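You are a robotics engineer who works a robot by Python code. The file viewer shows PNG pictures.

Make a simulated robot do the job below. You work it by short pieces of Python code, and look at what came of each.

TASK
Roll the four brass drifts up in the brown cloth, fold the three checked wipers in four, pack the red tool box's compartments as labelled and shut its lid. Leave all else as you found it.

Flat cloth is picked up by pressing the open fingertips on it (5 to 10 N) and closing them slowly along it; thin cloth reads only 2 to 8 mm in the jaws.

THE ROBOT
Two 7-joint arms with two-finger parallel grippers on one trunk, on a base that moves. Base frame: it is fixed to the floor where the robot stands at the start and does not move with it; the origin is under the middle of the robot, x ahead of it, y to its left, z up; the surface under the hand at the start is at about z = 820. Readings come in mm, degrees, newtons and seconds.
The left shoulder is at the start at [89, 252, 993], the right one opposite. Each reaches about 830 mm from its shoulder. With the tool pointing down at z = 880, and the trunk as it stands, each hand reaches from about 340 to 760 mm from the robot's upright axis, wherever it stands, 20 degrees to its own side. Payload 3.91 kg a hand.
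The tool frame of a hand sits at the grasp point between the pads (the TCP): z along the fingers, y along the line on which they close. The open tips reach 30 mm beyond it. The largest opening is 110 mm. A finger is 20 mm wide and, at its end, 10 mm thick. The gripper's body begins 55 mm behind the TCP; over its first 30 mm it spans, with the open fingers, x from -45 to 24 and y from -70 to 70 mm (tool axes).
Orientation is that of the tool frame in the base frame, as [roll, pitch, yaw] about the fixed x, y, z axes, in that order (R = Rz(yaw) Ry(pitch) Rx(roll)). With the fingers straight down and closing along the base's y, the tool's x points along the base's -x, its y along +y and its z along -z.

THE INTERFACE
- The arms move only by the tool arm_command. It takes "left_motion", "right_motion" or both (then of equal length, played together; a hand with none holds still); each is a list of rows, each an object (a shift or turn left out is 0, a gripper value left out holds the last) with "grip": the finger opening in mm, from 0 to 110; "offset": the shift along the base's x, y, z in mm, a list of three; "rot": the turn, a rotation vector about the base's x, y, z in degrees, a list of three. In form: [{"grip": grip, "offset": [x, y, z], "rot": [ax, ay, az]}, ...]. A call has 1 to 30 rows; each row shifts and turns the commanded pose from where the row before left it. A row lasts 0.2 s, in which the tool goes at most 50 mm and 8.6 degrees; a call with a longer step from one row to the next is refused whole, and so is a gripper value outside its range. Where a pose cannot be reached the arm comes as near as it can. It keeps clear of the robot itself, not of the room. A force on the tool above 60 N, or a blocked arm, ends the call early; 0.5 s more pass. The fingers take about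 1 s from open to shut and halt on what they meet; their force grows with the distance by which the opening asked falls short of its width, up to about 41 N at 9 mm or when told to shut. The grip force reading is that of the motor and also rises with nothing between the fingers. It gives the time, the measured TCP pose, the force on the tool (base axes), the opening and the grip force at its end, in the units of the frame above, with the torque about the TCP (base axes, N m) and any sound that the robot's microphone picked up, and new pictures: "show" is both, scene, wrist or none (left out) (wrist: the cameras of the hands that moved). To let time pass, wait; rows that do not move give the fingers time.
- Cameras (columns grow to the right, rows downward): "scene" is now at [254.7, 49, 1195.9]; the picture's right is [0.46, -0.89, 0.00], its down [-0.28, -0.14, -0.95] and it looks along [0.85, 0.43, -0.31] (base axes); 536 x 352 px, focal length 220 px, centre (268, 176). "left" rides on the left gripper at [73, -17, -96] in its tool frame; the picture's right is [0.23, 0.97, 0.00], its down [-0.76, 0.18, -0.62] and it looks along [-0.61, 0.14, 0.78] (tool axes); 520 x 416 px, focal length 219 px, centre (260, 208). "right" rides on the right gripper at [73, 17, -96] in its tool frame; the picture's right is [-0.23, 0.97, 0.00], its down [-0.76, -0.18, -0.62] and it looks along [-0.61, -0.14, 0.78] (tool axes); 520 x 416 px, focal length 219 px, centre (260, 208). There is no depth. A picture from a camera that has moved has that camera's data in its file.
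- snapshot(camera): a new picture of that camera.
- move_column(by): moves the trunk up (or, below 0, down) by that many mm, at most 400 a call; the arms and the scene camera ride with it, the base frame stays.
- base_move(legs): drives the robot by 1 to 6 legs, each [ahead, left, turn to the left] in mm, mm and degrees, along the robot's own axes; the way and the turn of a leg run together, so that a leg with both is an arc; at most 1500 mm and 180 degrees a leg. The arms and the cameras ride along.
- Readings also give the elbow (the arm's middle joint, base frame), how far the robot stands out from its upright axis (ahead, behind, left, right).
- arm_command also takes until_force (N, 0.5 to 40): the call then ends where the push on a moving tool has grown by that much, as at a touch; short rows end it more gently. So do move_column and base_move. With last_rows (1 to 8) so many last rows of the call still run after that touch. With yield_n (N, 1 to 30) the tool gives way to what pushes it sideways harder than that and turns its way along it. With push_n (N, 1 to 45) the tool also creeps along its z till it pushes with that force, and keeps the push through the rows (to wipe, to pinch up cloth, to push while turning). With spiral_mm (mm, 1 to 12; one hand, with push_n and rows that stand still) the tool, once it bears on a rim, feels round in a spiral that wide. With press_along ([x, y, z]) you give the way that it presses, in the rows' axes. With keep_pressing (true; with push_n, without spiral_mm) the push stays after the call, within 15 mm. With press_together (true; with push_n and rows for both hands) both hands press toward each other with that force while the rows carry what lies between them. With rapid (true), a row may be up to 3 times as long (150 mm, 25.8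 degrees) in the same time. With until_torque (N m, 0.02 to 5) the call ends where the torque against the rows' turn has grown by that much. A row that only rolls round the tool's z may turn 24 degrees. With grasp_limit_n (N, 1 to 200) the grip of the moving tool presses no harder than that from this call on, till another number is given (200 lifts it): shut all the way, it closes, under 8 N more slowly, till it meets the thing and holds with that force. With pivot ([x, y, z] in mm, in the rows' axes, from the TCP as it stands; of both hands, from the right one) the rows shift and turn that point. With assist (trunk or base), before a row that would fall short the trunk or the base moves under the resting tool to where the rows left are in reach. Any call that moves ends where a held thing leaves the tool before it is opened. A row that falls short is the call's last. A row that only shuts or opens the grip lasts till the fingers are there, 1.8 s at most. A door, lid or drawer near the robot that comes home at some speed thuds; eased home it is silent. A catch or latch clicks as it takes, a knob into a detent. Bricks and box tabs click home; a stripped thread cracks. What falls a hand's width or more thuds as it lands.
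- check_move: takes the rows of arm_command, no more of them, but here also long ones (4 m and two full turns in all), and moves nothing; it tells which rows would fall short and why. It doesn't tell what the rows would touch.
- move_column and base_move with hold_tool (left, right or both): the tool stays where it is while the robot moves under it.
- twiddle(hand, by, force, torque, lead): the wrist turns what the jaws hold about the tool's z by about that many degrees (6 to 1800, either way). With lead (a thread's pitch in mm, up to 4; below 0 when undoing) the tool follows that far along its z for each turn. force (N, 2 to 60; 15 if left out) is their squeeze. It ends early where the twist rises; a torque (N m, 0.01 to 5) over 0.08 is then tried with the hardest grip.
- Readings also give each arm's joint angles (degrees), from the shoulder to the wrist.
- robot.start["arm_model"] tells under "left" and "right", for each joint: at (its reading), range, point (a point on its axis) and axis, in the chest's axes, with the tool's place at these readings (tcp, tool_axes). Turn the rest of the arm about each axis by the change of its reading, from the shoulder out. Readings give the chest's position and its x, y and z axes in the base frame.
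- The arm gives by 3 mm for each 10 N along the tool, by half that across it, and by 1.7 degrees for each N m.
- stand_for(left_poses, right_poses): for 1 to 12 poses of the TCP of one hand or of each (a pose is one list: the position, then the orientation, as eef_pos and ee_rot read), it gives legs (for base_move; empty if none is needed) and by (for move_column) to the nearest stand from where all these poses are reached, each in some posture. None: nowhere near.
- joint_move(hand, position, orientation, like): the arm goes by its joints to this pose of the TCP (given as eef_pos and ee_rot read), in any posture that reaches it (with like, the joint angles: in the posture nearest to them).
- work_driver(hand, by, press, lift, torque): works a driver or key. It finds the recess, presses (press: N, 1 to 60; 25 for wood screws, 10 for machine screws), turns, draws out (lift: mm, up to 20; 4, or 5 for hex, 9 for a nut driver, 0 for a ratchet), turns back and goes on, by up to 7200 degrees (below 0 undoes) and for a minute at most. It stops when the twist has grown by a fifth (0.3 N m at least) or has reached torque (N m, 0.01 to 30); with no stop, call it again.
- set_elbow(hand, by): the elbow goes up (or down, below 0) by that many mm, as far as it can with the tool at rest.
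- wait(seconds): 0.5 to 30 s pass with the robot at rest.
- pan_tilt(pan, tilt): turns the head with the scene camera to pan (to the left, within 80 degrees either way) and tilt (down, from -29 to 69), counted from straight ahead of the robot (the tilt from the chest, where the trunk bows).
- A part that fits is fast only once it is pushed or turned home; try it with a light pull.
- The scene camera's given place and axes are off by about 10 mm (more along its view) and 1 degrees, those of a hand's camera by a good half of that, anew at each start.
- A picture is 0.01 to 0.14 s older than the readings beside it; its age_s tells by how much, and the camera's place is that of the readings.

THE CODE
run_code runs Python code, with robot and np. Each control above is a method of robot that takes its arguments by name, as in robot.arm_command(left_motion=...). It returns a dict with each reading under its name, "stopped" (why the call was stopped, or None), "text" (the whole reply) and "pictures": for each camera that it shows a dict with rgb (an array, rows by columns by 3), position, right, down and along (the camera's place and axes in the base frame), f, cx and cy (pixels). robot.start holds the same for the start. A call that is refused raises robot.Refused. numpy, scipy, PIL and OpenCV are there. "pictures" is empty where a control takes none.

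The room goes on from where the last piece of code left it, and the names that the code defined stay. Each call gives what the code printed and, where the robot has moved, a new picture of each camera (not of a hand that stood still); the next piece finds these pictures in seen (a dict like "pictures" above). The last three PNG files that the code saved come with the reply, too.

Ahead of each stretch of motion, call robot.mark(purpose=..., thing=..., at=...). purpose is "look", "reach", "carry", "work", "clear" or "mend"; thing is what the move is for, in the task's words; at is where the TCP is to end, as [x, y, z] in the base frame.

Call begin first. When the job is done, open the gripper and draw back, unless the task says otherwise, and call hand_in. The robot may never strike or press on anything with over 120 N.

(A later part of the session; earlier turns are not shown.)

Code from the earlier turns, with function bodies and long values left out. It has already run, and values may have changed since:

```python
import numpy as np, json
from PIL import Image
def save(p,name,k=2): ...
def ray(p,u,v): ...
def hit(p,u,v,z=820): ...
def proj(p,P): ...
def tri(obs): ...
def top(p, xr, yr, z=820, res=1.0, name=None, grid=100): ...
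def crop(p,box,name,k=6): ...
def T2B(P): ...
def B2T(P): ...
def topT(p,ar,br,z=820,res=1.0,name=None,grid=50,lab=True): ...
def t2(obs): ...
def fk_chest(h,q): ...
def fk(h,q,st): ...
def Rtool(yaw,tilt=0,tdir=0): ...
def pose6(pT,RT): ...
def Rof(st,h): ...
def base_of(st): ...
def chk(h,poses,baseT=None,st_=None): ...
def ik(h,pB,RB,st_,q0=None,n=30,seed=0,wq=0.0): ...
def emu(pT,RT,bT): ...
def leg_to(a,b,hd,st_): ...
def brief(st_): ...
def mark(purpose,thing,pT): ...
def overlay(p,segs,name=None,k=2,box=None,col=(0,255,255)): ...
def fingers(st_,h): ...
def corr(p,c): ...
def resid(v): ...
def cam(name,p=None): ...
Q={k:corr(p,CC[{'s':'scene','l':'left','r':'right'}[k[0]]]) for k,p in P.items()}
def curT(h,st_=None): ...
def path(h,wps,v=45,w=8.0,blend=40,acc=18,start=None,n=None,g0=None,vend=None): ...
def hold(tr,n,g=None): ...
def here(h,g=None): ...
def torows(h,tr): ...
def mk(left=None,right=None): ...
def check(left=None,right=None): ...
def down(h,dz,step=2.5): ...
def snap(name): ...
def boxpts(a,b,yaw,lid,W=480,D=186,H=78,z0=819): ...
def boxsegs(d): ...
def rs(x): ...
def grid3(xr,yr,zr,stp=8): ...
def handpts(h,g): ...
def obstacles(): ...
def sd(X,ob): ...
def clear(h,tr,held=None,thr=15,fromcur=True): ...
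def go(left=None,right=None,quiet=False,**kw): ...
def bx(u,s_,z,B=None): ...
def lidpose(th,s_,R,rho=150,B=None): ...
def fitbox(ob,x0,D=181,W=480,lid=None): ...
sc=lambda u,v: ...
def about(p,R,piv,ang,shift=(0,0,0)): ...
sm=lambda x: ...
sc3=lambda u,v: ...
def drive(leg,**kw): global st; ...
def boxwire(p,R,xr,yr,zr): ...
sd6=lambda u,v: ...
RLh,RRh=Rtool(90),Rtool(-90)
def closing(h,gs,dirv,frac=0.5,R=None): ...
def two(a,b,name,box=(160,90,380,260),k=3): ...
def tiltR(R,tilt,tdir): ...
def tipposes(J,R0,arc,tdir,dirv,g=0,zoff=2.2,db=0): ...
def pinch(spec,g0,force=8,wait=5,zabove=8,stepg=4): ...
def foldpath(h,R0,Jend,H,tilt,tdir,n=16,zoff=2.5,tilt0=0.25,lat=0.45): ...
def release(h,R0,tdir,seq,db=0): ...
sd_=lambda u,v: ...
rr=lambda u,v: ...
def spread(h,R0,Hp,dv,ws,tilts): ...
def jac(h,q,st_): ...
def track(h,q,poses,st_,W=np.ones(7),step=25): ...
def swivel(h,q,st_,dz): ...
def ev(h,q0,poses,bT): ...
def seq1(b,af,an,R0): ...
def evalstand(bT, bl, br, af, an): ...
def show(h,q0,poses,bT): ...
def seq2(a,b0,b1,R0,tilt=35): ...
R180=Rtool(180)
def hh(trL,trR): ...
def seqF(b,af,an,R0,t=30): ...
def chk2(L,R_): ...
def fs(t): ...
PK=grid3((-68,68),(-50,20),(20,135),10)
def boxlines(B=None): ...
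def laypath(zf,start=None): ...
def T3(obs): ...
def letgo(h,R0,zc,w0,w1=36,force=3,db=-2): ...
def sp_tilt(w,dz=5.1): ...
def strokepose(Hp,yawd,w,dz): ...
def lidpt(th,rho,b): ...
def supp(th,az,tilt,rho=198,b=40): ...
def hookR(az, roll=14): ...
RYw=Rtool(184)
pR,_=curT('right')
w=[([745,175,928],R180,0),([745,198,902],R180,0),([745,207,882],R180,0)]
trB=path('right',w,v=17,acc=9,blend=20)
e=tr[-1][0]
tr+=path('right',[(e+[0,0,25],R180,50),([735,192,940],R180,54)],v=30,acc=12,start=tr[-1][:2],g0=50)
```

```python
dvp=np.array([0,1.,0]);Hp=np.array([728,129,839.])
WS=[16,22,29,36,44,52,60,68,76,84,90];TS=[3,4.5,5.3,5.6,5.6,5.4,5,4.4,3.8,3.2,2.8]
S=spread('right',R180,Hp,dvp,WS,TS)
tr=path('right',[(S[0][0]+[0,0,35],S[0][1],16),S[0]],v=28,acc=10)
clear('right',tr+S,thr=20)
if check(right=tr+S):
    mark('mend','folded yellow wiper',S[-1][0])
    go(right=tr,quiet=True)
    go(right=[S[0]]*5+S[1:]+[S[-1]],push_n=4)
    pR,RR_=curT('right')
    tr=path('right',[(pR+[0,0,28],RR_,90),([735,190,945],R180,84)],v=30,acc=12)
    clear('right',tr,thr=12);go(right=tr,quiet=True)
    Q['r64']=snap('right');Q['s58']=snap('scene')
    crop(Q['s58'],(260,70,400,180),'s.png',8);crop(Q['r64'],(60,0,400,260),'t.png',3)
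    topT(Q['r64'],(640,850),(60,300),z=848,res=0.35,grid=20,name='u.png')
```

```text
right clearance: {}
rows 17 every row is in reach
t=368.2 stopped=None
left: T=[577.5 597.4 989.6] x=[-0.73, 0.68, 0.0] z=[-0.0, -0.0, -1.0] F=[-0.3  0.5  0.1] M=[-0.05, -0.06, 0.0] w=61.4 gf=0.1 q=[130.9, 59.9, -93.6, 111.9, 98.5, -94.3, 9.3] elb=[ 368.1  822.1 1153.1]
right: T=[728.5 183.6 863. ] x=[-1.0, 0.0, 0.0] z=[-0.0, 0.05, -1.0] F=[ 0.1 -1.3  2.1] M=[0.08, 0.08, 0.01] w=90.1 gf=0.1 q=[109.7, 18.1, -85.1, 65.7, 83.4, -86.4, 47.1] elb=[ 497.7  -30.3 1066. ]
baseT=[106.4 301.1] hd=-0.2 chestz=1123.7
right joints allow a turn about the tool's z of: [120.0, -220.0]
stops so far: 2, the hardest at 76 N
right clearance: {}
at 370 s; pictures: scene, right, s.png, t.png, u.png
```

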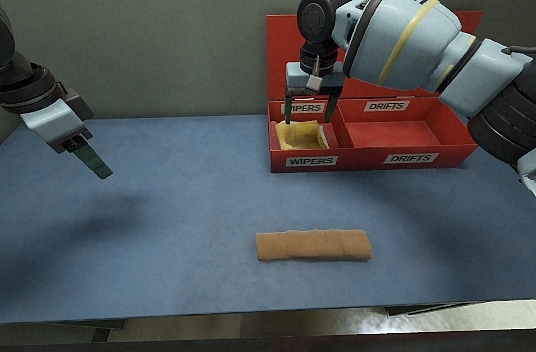

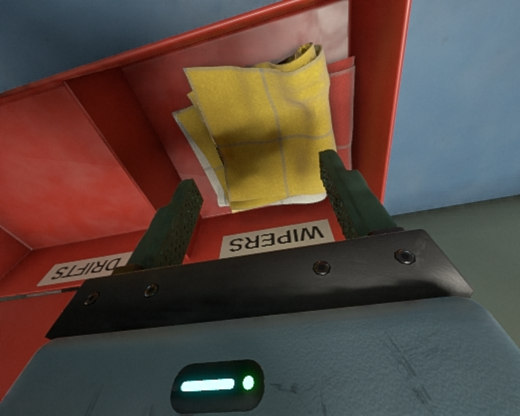

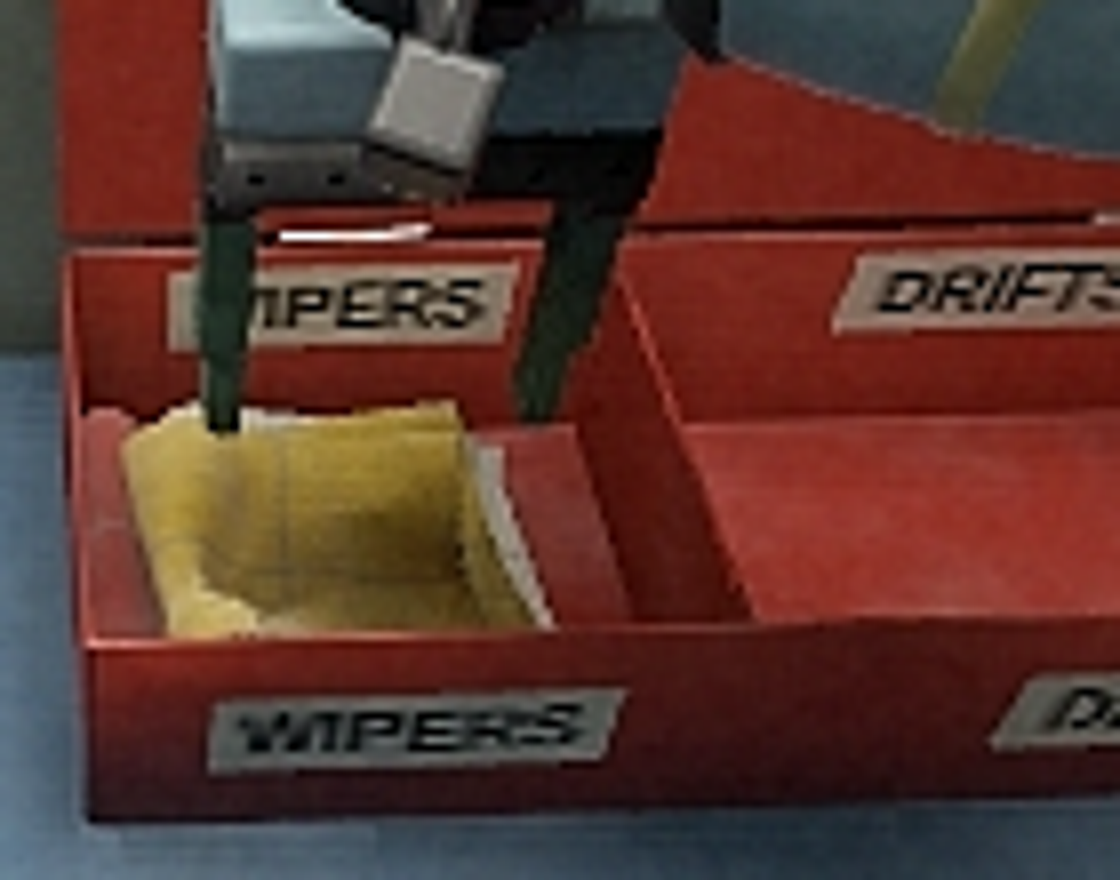

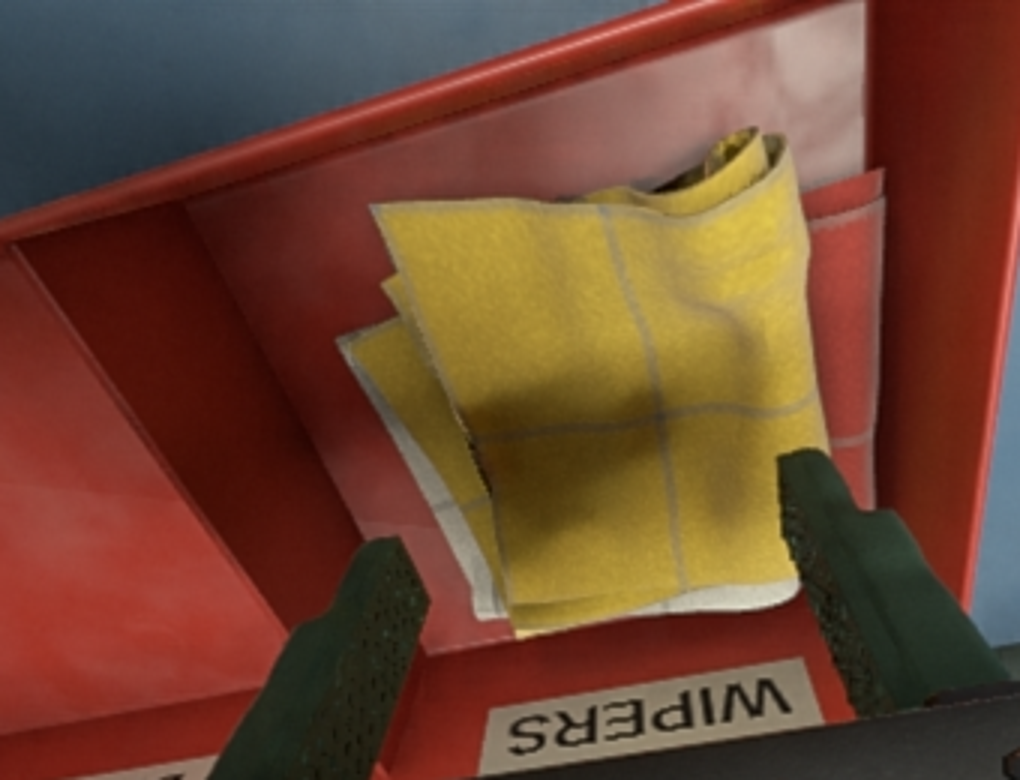

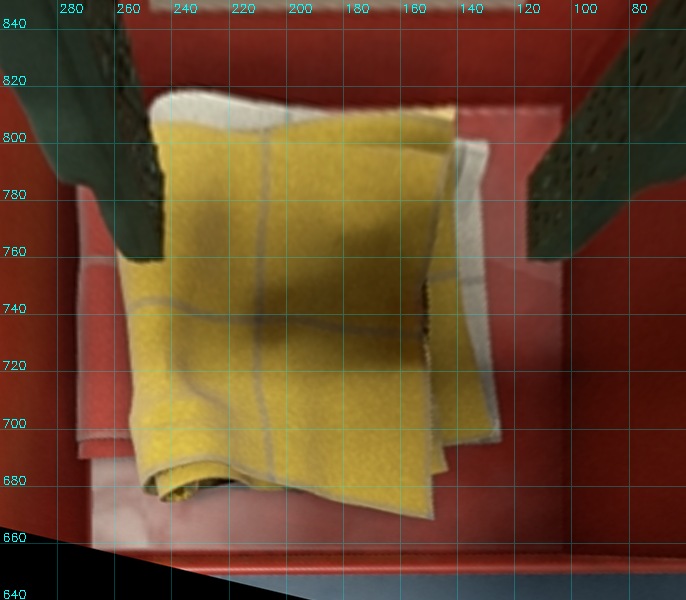

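```python
Hp=np.array([715,256,843.])
S=[strokepose(Hp,y,w,2.0) for y,w in [(0,48),(1.5,52),(3,56),(5,61),(7,66),(9,70),(10.5,74)]]
tr=path('right',[(S[0][0]+[0,0,35],S[0][1],48),S[0]],v=28,acc=10)
clear('right',tr+S,thr=15)
if check(right=tr+S):
    mark('mend','folded yellow wiper',S[-1][0])
    go(right=tr,quiet=True)
    go(right=[S[0]]*5+S[1:]+[S[-1]],push_n=4)
    pR,RR_=curT('right')
    tr=path('right',[(pR+[0,0,28],RR_,74),([728,192,948],R180,70)],v=30,acc=12)
    clear('right',tr,thr=12);go(right=tr,quiet=True)
    Q['r65']=snap('right');Q['s59']=snap('scene')
    crop(Q['s59'],(260,70,400,180),'s.png',8);crop(Q['r65'],(60,0,400,260),'t.png',3)
    topT(Q['r65'],(640,850),(60,300),z=848,res=0.35,grid=20,name='u.png')
```

```text
right clearance: {'fing-lw': (10.0, 3)}
rows 13 every row is in reach
t=374.0 stopped=None
left: T=[577.5 597.5 989.5] x=[-0.73, 0.68, 0.0] z=[-0.0, -0.0, -1.0] F=[0.1 0.6 0. ] M=[-0.08, -0.01, 0.0] w=61.4 gf=0.0 q=[130.9, 59.9, -93.6, 111.9, 98.5, -94.3, 9.3] elb=[ 368.1  822.1 1153.1]
right: T=[723.2 209.9 869.2] x=[-0.98, -0.18, -0.0] z=[0.01, -0.02, -1.0] F=[0.2 0.2 0.7] M=[0.01, 0.07, 0.0] w=74.2 gf=0.2 q=[111.2, 13.5, -86.6, 64.4, 81.5, -89.1, 40.0] elb=[ 504.5   -4.  1072. ]
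baseT=[106.3 301.1] hd=-0.2 chestz=1123.7
right joints allow a turn about the tool's z of: [130.0, -210.0]
stops so far: 2, the hardest at 76 N
right clearance: {}
at 375 s; pictures: scene, right, s.png, t.png, u.png
```

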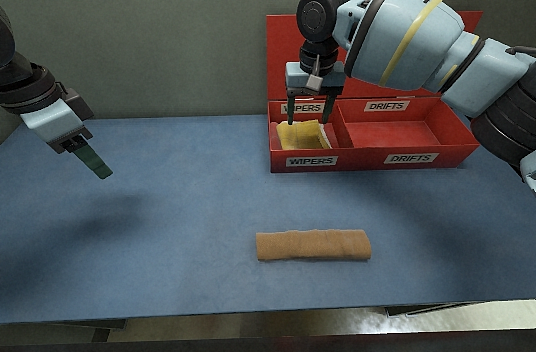

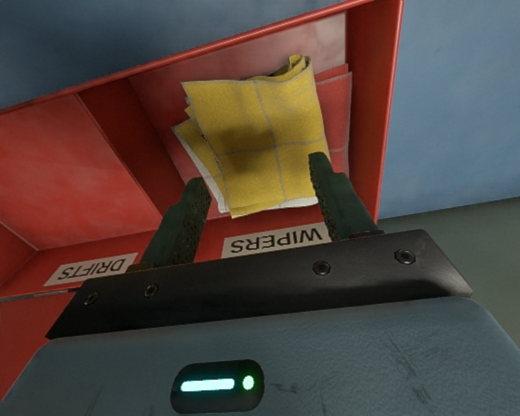

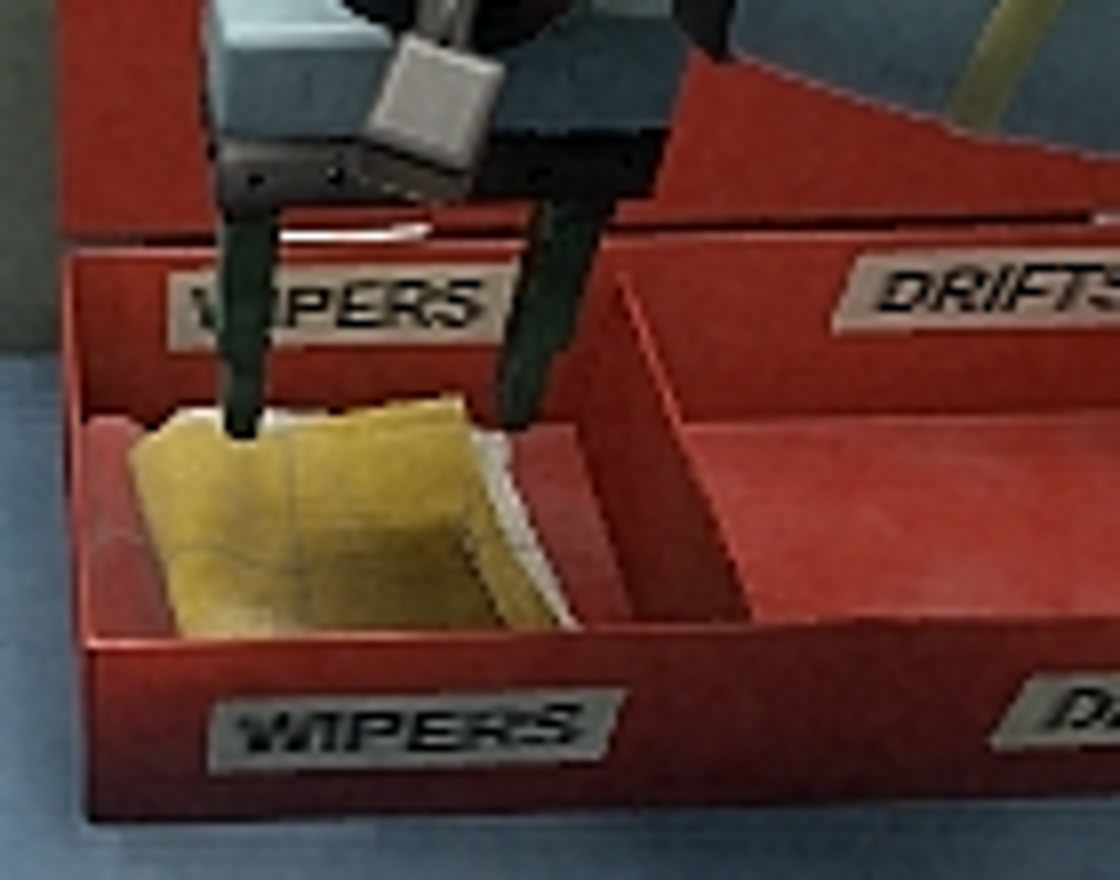

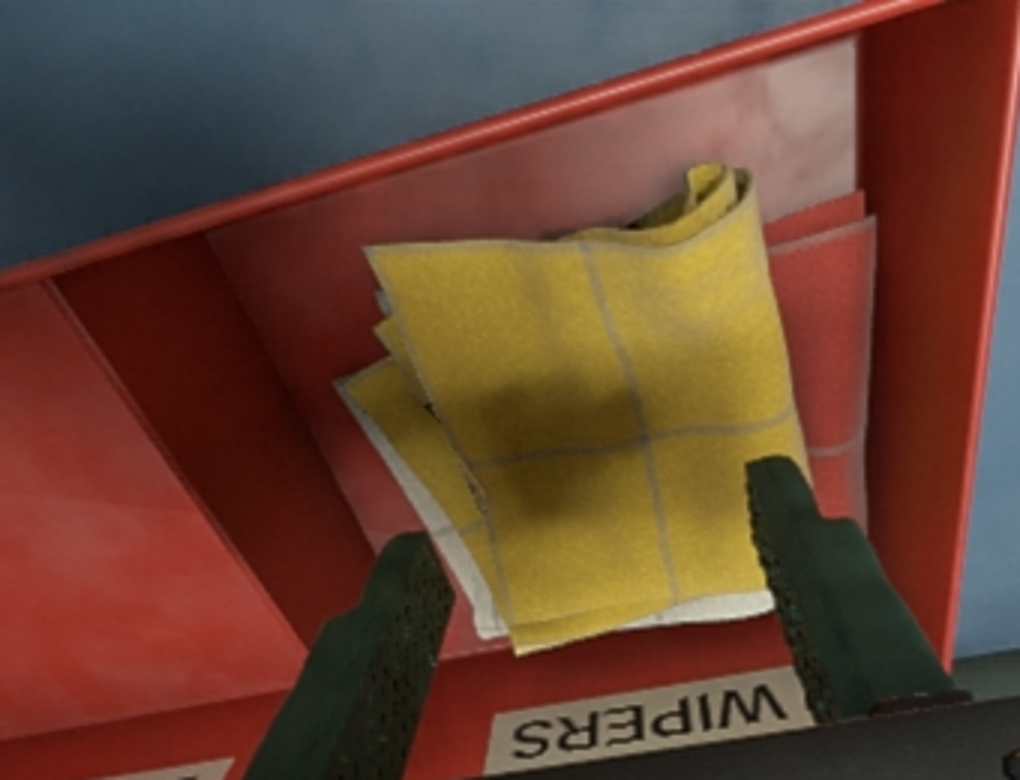

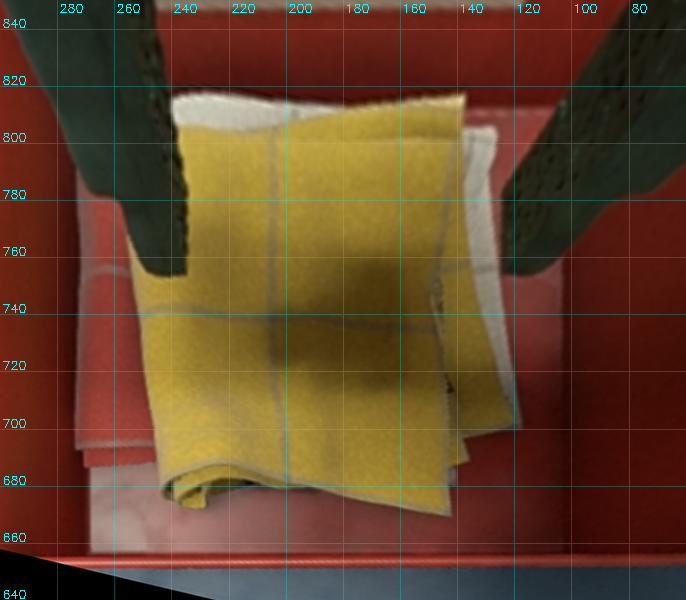

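```python
def pose_plus(Hp,yawd,w,dz):
    dv=np.array([np.sin(np.radians(yawd)),np.cos(np.radians(yawd)),0]);return spread('right',Rtool(180-yawd),Hp,dv,[w],[sp_tilt(w,dz)])[0]
Hp=np.array([722,122,831.])
S=[pose_plus(Hp,y,w,11.8) for y,w in [(-6,66),(-3,62),(0,58),(3,54),(6,50),(9,46)]]
tr=path('right',[(S[0][0]+[0,0,38],S[0][1],66),S[0]],v=28,acc=10)
clear('right',tr+S,thr=16)
if check(right=tr+S):
    mark('mend','folded yellow wiper',S[-1][0])
    go(right=tr,quiet=True)
    go(right=[S[0]]*6,push_n=4)
    Q['r66']=snap('right');Q['s60']=snap('scene');crop(Q['s60'],(260,70,400,180),'s.png',8);crop(Q['r66'],(60,20,400,280),'t.png',3)
    pR,RR_=curT('right');y=RR_[:,1]*np.sign(RR_[1,1]);print('holding tip',pR+30*RR_[:,2]-y*43,'stroking tip',pR+30*RR_[:,2]+y*33)
```

```text
right clearance: {'fing-div': (12.5, 12), 'fing-table': (12.6, 12), 'body-div': (11.2, 12)}
rows 12 every row is in reach
t=379.0 stopped=None
left: T=[577.2 597.6 989.6] x=[-0.73, 0.68, 0.0] z=[-0.0, -0.0, -1.0] F=[0.  0.6 0.1] M=[-0.09, -0.02, 0.0] w=61.4 gf=0.1 q=[130.9, 59.9, -93.5, 112.0, 98.6, -94.4, 9.3] elb=[ 368.1  822.1 1153. ]
right: T=[718.3 160.6 861.6] x=[-0.99, -0.1, -0.0] z=[-0.01, 0.15, -0.99] F=[-0.1 -0.4  4.2] M=[-0.08, 0.01, 0.01] w=66.0 gf=0.0 q=[106.8, 24.6, -80.9, 71.4, 85.0, -84.8, 39.4] elb=[ 485.2  -67.1 1053.2]
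baseT=[106.3 301.1] hd=-0.2 chestz=1123.2
right joints allow a turn about the tool's z of: [130.0, -210.0]
stops so far: 2, the hardest at 76 N
holding tip [722.4 122.8 825.5] stroking tip [714.5 197.5 836.9]
at 379 s; pictures: scene, right, s.png, t.png
```

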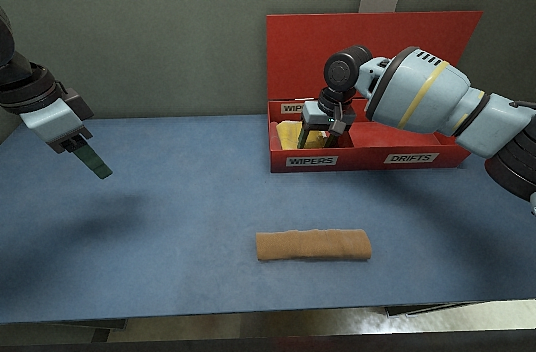

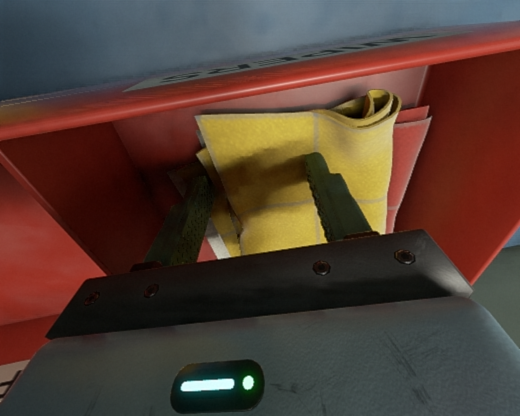

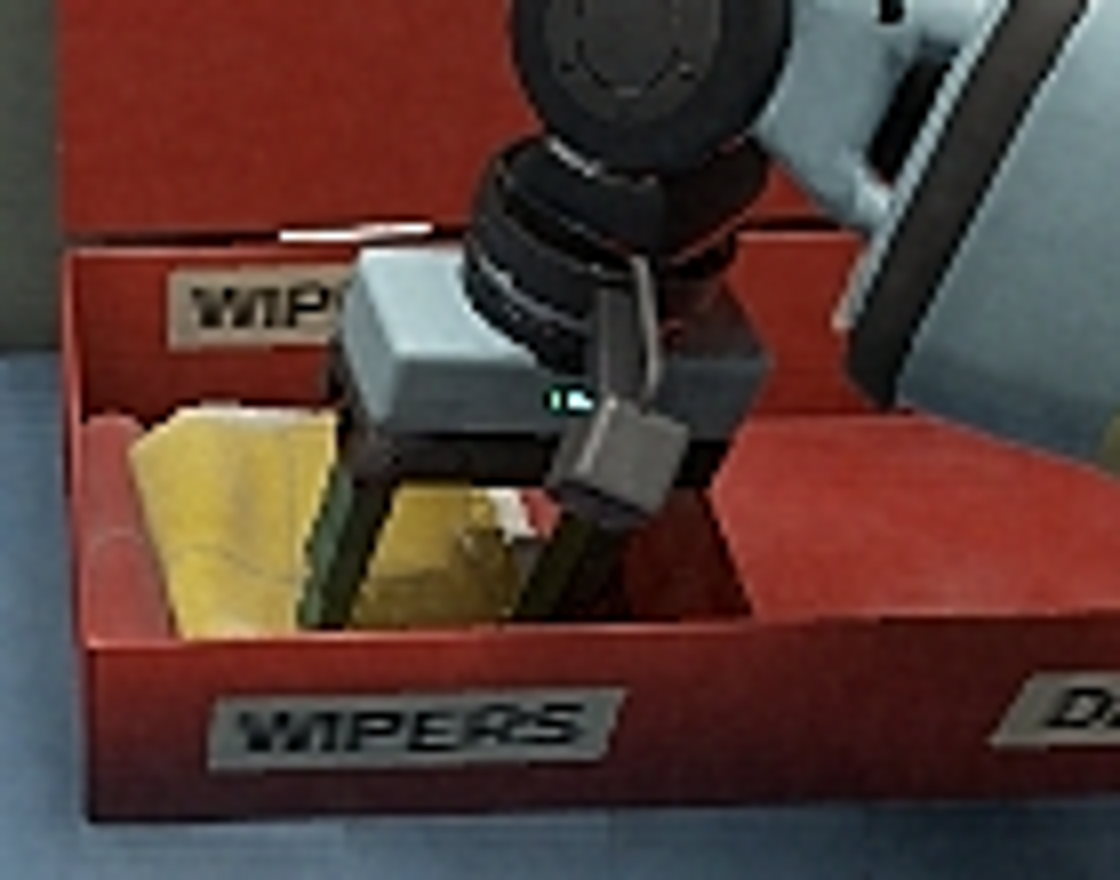

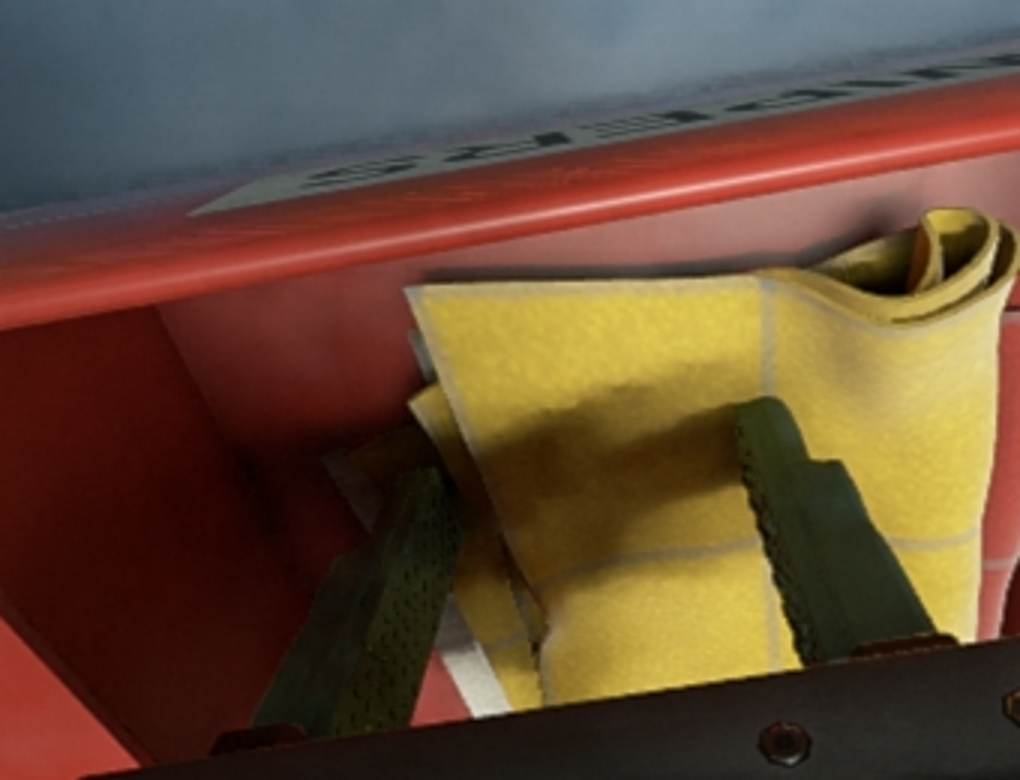

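```python
Hp=np.array([722.4,122.8,825.5])
S=[pose_plus(Hp,y,w,11.6) for y,w in [(-3,62),(0,58),(3,54),(6,50),(9,46)]]
go(right=S+[S[-1]],push_n=4)
pR,RR_=curT('right')
tr=path('right',[(pR-RR_[:,2]*28,RR_,46),([726,185,948],R180,50)],v=30,acc=12)
clear('right',tr,thr=12);go(right=tr,quiet=True)
Q['r67']=snap('right');Q['s61']=snap('scene')
crop(Q['s61'],(260,70,400,180),'s.png',8);crop(Q['r67'],(60,0,400,260),'t.png',3)
topT(Q['r67'],(640,850),(60,300),z=846,res=0.35,grid=20,name='u.png')
```

```text
t=380.7 stopped=None
left: T=[577.3 597.8 989.5] x=[-0.73, 0.68, 0.0] z=[-0.0, -0.0, -1.0] F=[-0.   0.5  0. ] M=[-0.06, -0.03, 0.0] w=61.4 gf=0.1 q=[130.9, 59.9, -93.5, 112.0, 98.6, -94.4, 9.3] elb=[ 368.3  822.  1151.8]
right: T=[726.6 150.1 861.3] x=[-0.99, 0.16, 0.0] z=[0.03, 0.2, -0.98] F=[-0.2  0.9  5.5] M=[-0.07, 0.0, 0.02] w=45.5 gf=0.1 q=[105.3, 27.0, -78.5, 72.3, 84.3, -82.0, 52.3] elb=[ 479.2  -79.8 1047. ]
baseT=[106.4 301.1] hd=-0.2 chestz=1123.1
right joints allow a turn about the tool's z of: [120.0, -220.0]
stops so far: 2, the hardest at 76 N
right clearance: {}
at 382 s; pictures: scene, right, s.png, t.png, u.png
```

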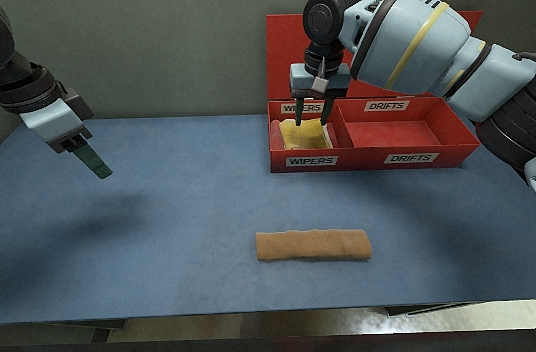

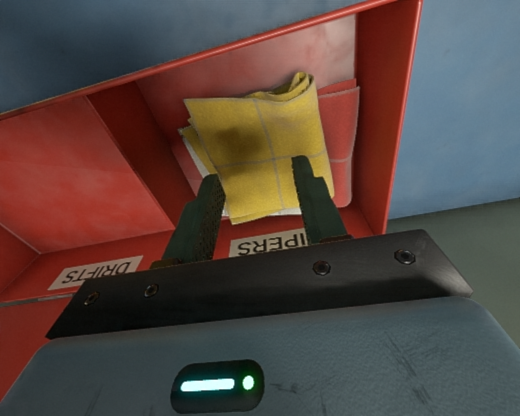

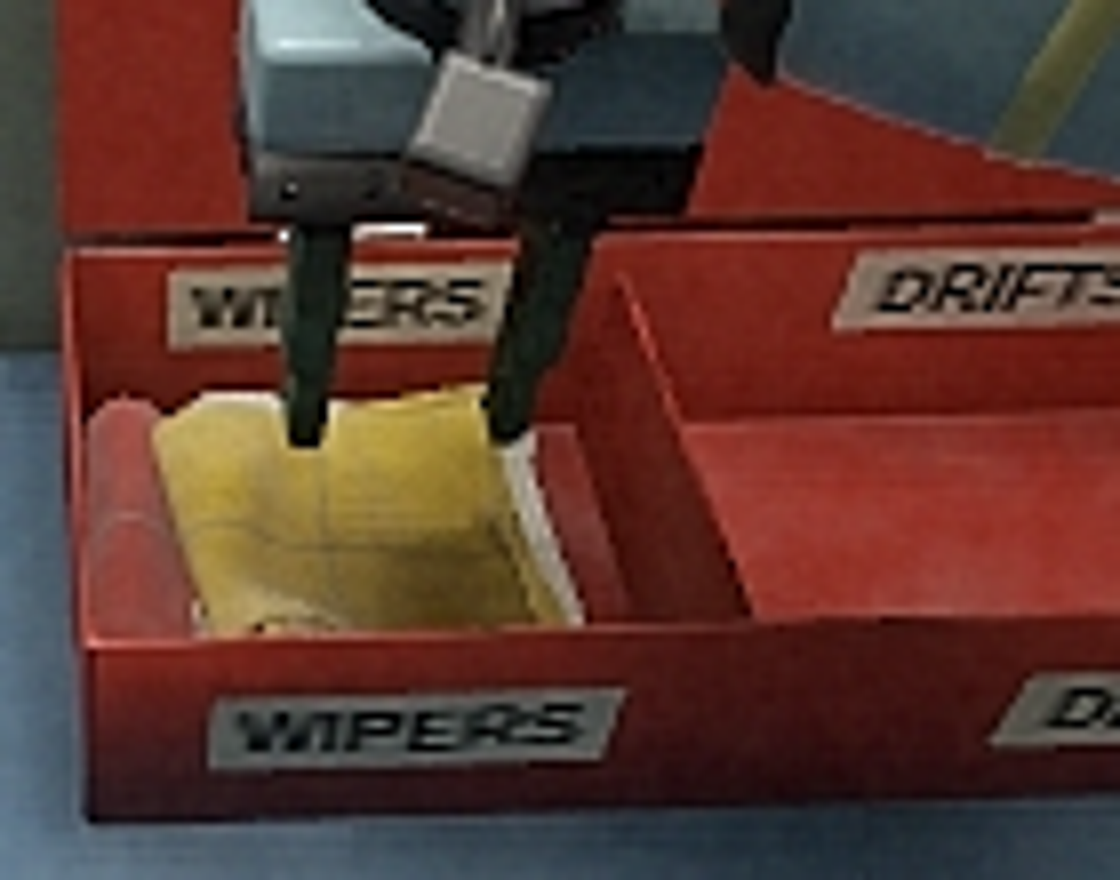

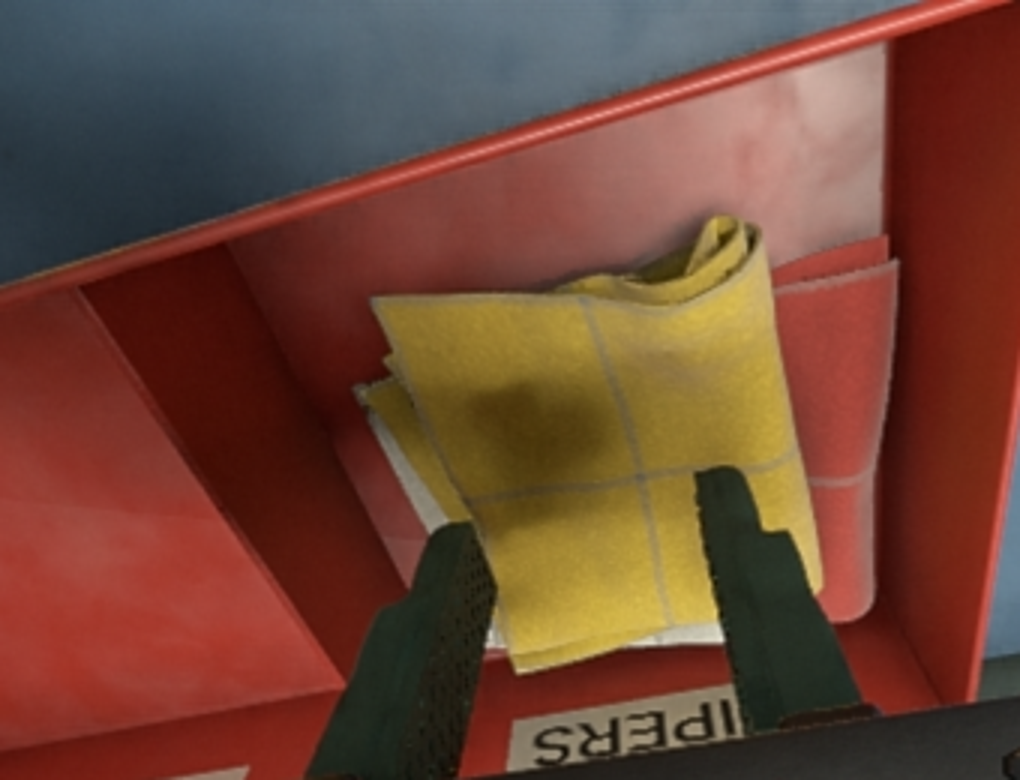

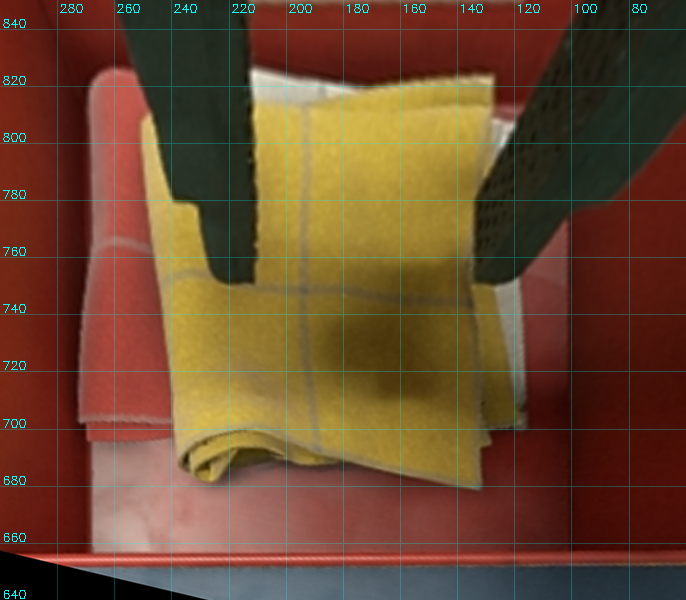

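```python
topT(Q['s61'],(400,560),(60,360),z=838,res=0.3,grid=20,name='s.png')
tr=path('right',[([640,195,965],Rtool(205),60),([480,210,935],Rtool(262),66),([471,210,900],RRh,66)],v=45,w=8.3,acc=16)
clear('right',tr,thr=20)
if check(right=tr):
    mark('reach','roll of drifts in the brown cloth',[471,210,853])
    go(right=tr)
    Q['r68']=snap('right');Q['s62']=snap('scene');Q['l48']=snap('left')
    ims=[topT(Q['r68'],(400,560),(60,360),z=z,res=0.3,grid=20) for z in (835,)]
    Image.fromarray(np.vstack(ims)).save('t.png')
```

```text
right clearance: {}
rows 14 every row is in reach
t=385.6 stopped=None
left: T=[577.9 597.4 989.4] x=[-0.73, 0.68, 0.0] z=[-0.0, -0.0, -1.0] F=[-0.2  0.6  0. ] M=[-0.07, -0.06, 0.0] w=61.4 gf=0.1 q=[130.8, 59.9, -93.6, 111.9, 98.5, -94.3, 9.3] elb=[ 368.4  822.  1153.1]
right: T=[471.3 210.  899.3] x=[-0.0, -1.0, 0.01] z=[0.01, -0.01, -1.0] F=[ 0.3 -0.   0.2] M=[0.0, 0.06, 0.0] w=64.7 gf=0.0 q=[108.8, 30.1, -85.0, 127.5, 82.9, -95.6, 6.3] elb=[ 474.3  -96.2 1065.1]
baseT=[106.3 301.1] hd=-0.2 chestz=1123.9
right joints allow a turn about the tool's z of: [170.0, -180.0]
stops so far: 2, the hardest at 76 N
at 386 s; pictures: scene, right, s.png, t.png
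```

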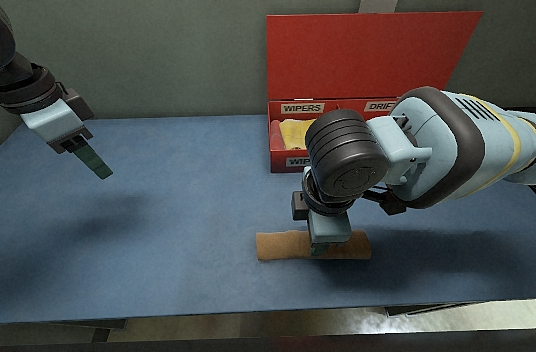

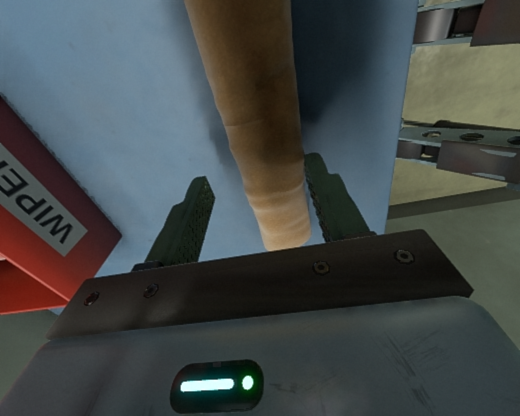

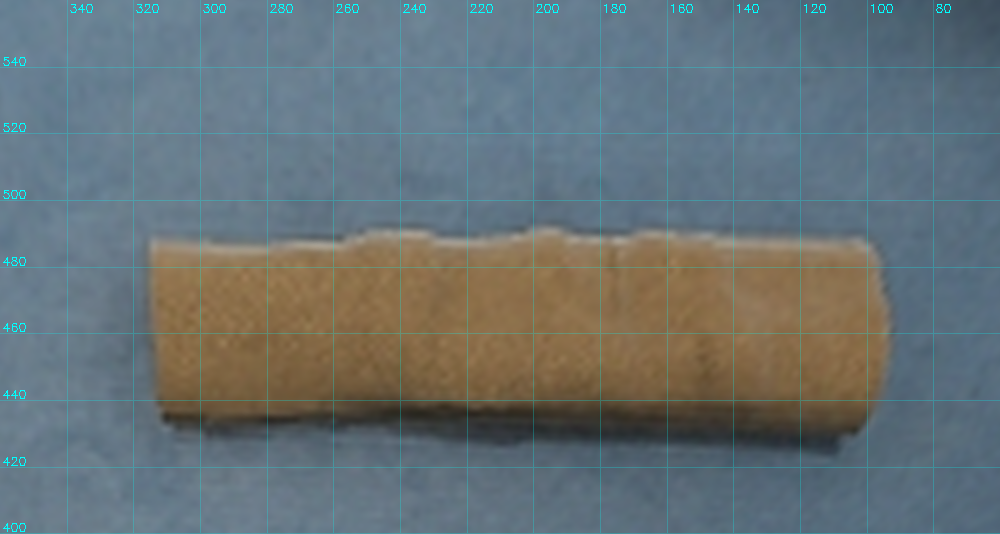

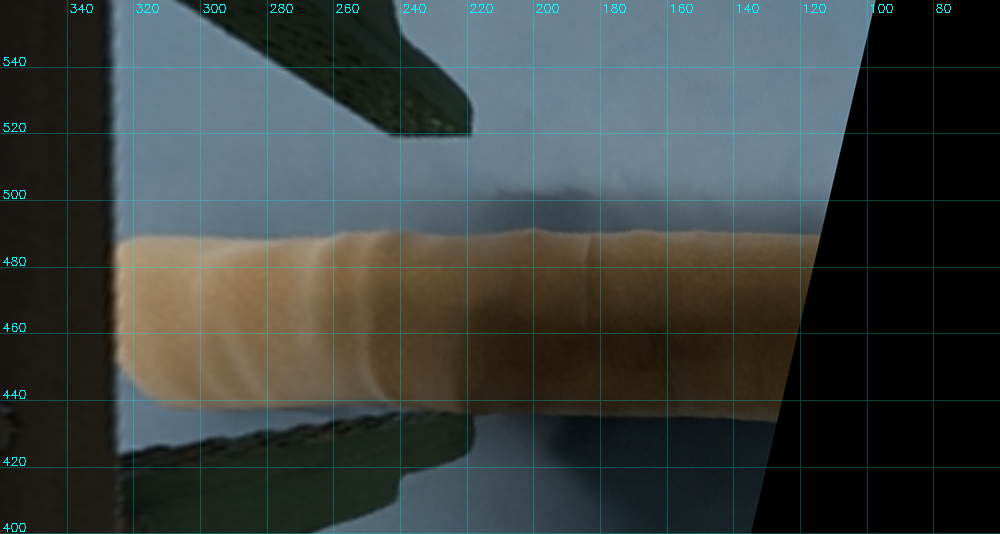

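```python
tr=path('right',[([464,208,885],RRh,72),([464,208,854],RRh,72)],v=22,acc=10)
go(right=tr,quiet=True)
Q['r69']=snap('right')
go(right=[(tr[-1][0],RRh,g) for g in (60,48,36,0,0)],grasp_limit_n=28)
Q['r70']=snap('right');Q['l49']=snap('left');two(Q['r69'],Q['r70'],'t.png',(140,0,400,260),2);crop(Q['l49'],(0,90,130,240),'l.png',5)
```

```text
t=388.7 stopped=None
left: T=[578.  597.5 989.4] x=[-0.73, 0.68, 0.0] z=[-0.0, -0.0, -1.0] F=[-0.4  0.8  0. ] M=[-0.08, -0.1, 0.0] w=61.4 gf=0.0 q=[130.8, 59.9, -93.6, 111.9, 98.5, -94.3, 9.3] elb=[ 368.4  822.  1153.1]
right: T=[464.2 207.4 854.6] x=[0.0, -1.0, -0.0] z=[-0.0, 0.0, -1.0] F=[ 0.3 -0.3  0.7] M=[0.05, 0.05, 0.01] w=44.2 gf=27.9 q=[103.8, 31.2, -88.7, 127.5, 76.2, -92.4, 5.5] elb=[ 465.9 -101.4 1038. ]
baseT=[106.4 301.1] hd=-0.2 chestz=1123.9
right joints allow a turn about the tool's z of: [170.0, -180.0]
stops so far: 2, the hardest at 76 N
at 389 s; pictures: scene, right, t.png, l.png
```

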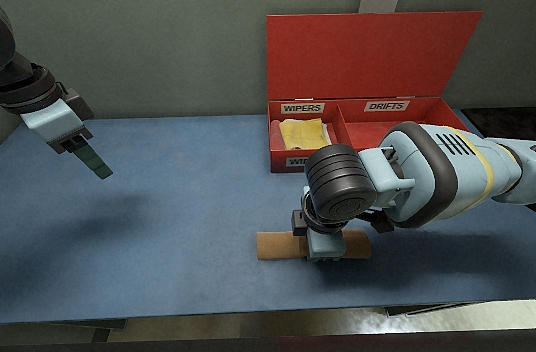

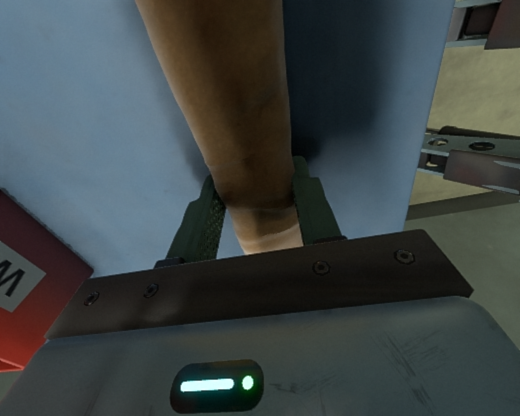

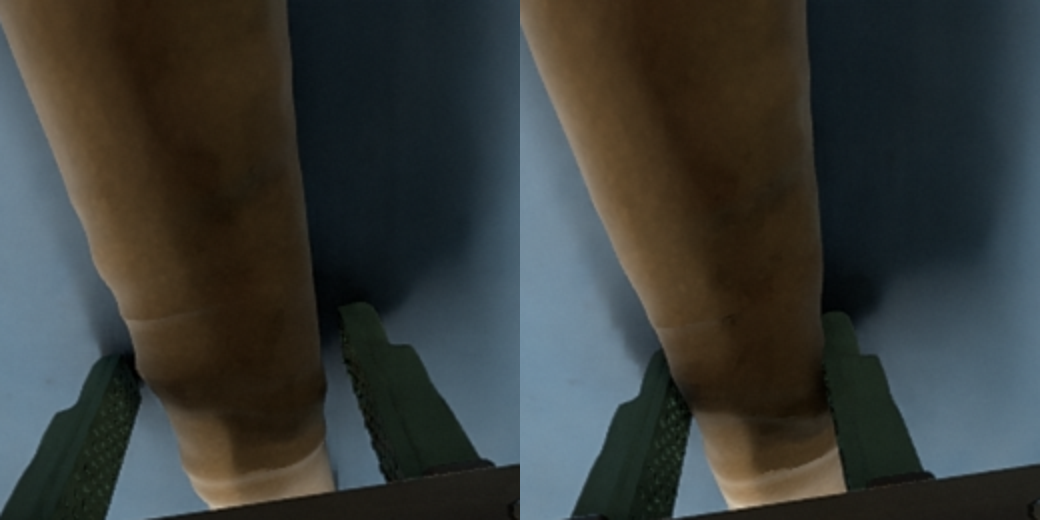

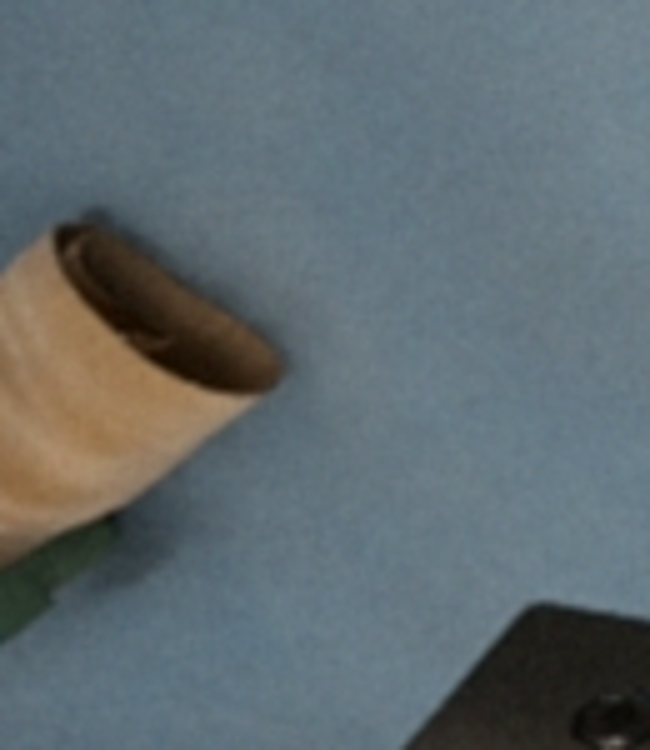

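```python
q=np.array([464,208,851.])
mark('reach','roll of drifts in the brown cloth',q)
go(right=[(q+[0,0,3],RRh,52),(q,RRh,52),(q,RRh,52),(q,RRh,0),(q,RRh,0)],grasp_limit_n=36)
mark('carry','roll of drifts in the brown cloth',[735,-55,860])
tr=path('right',[(q+[3,0,22],RRh,0)],v=9,acc=4);tr+=hold(tr,2)
go(right=tr)
Q['r71']=snap('right');Q['l50']=snap('left');Q['s63']=snap('scene');crop(Q['r71'],(140,0,400,260),'t.png',3);crop(Q['l50'],(0,90,130,240),'l.png',5)
```

```text
t=391.3 stopped=None
left: T=[577.8 597.5 989.5] x=[-0.73, 0.68, 0.0] z=[-0.0, -0.0, -1.0] F=[-0.3  0.7  0. ] M=[-0.09, -0.07, 0.0] w=61.4 gf=0.1 q=[130.8, 59.9, -93.6, 111.9, 98.5, -94.3, 9.3] elb=[ 368.4  822.  1153.1]
right: T=[464.5 207.7 852. ] x=[0.0, -1.0, 0.01] z=[0.0, -0.01, -1.0] F=[-0.  -0.4  3.4] M=[0.01, -0.01, 0.02] w=44.6 gf=30.8 q=[103.7, 30.8, -89.1, 127.3, 75.6, -92.7, 5.7] elb=[ 466.6  -99.5 1037. ]
baseT=[106.4 301.1] hd=-0.2 chestz=1123.9
right joints allow a turn about the tool's z of: [170.0, -180.0]
stops so far: 2, the hardest at 76 N
t=392.9 stopped=None
left: T=[578.3 597.4 989.4] x=[-0.73, 0.68, 0.0] z=[-0.0, -0.0, -1.0] F=[-0.4  0.7  0. ] M=[-0.07, -0.09, 0.0] w=61.4 gf=0.0 q=[130.9, 59.9, -93.6, 111.9, 98.5, -94.3, 9.3] elb=[ 368.4  822.  1153.1]
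right: T=[467.5 208.2 872.3] x=[0.0, -1.0, 0.0] z=[-0.0, -0.0, -1.0] F=[ 0.3 -0.1 -7.3] M=[-0.02, 0.05, 0.01] w=43.9 gf=29.1 q=[105.4, 30.8, -86.8, 127.5, 78.9, -94.0, 5.7] elb=[ 469.9  -99.8 1047.1]
baseT=[106.4 301.1] hd=-0.2 chestz=1123.9
right joints allow a turn about the tool's z of: [170.0, -180.0]
stops so far: 2, the hardest at 76 N
at 394 s; pictures: scene, right, t.png, l.png
```

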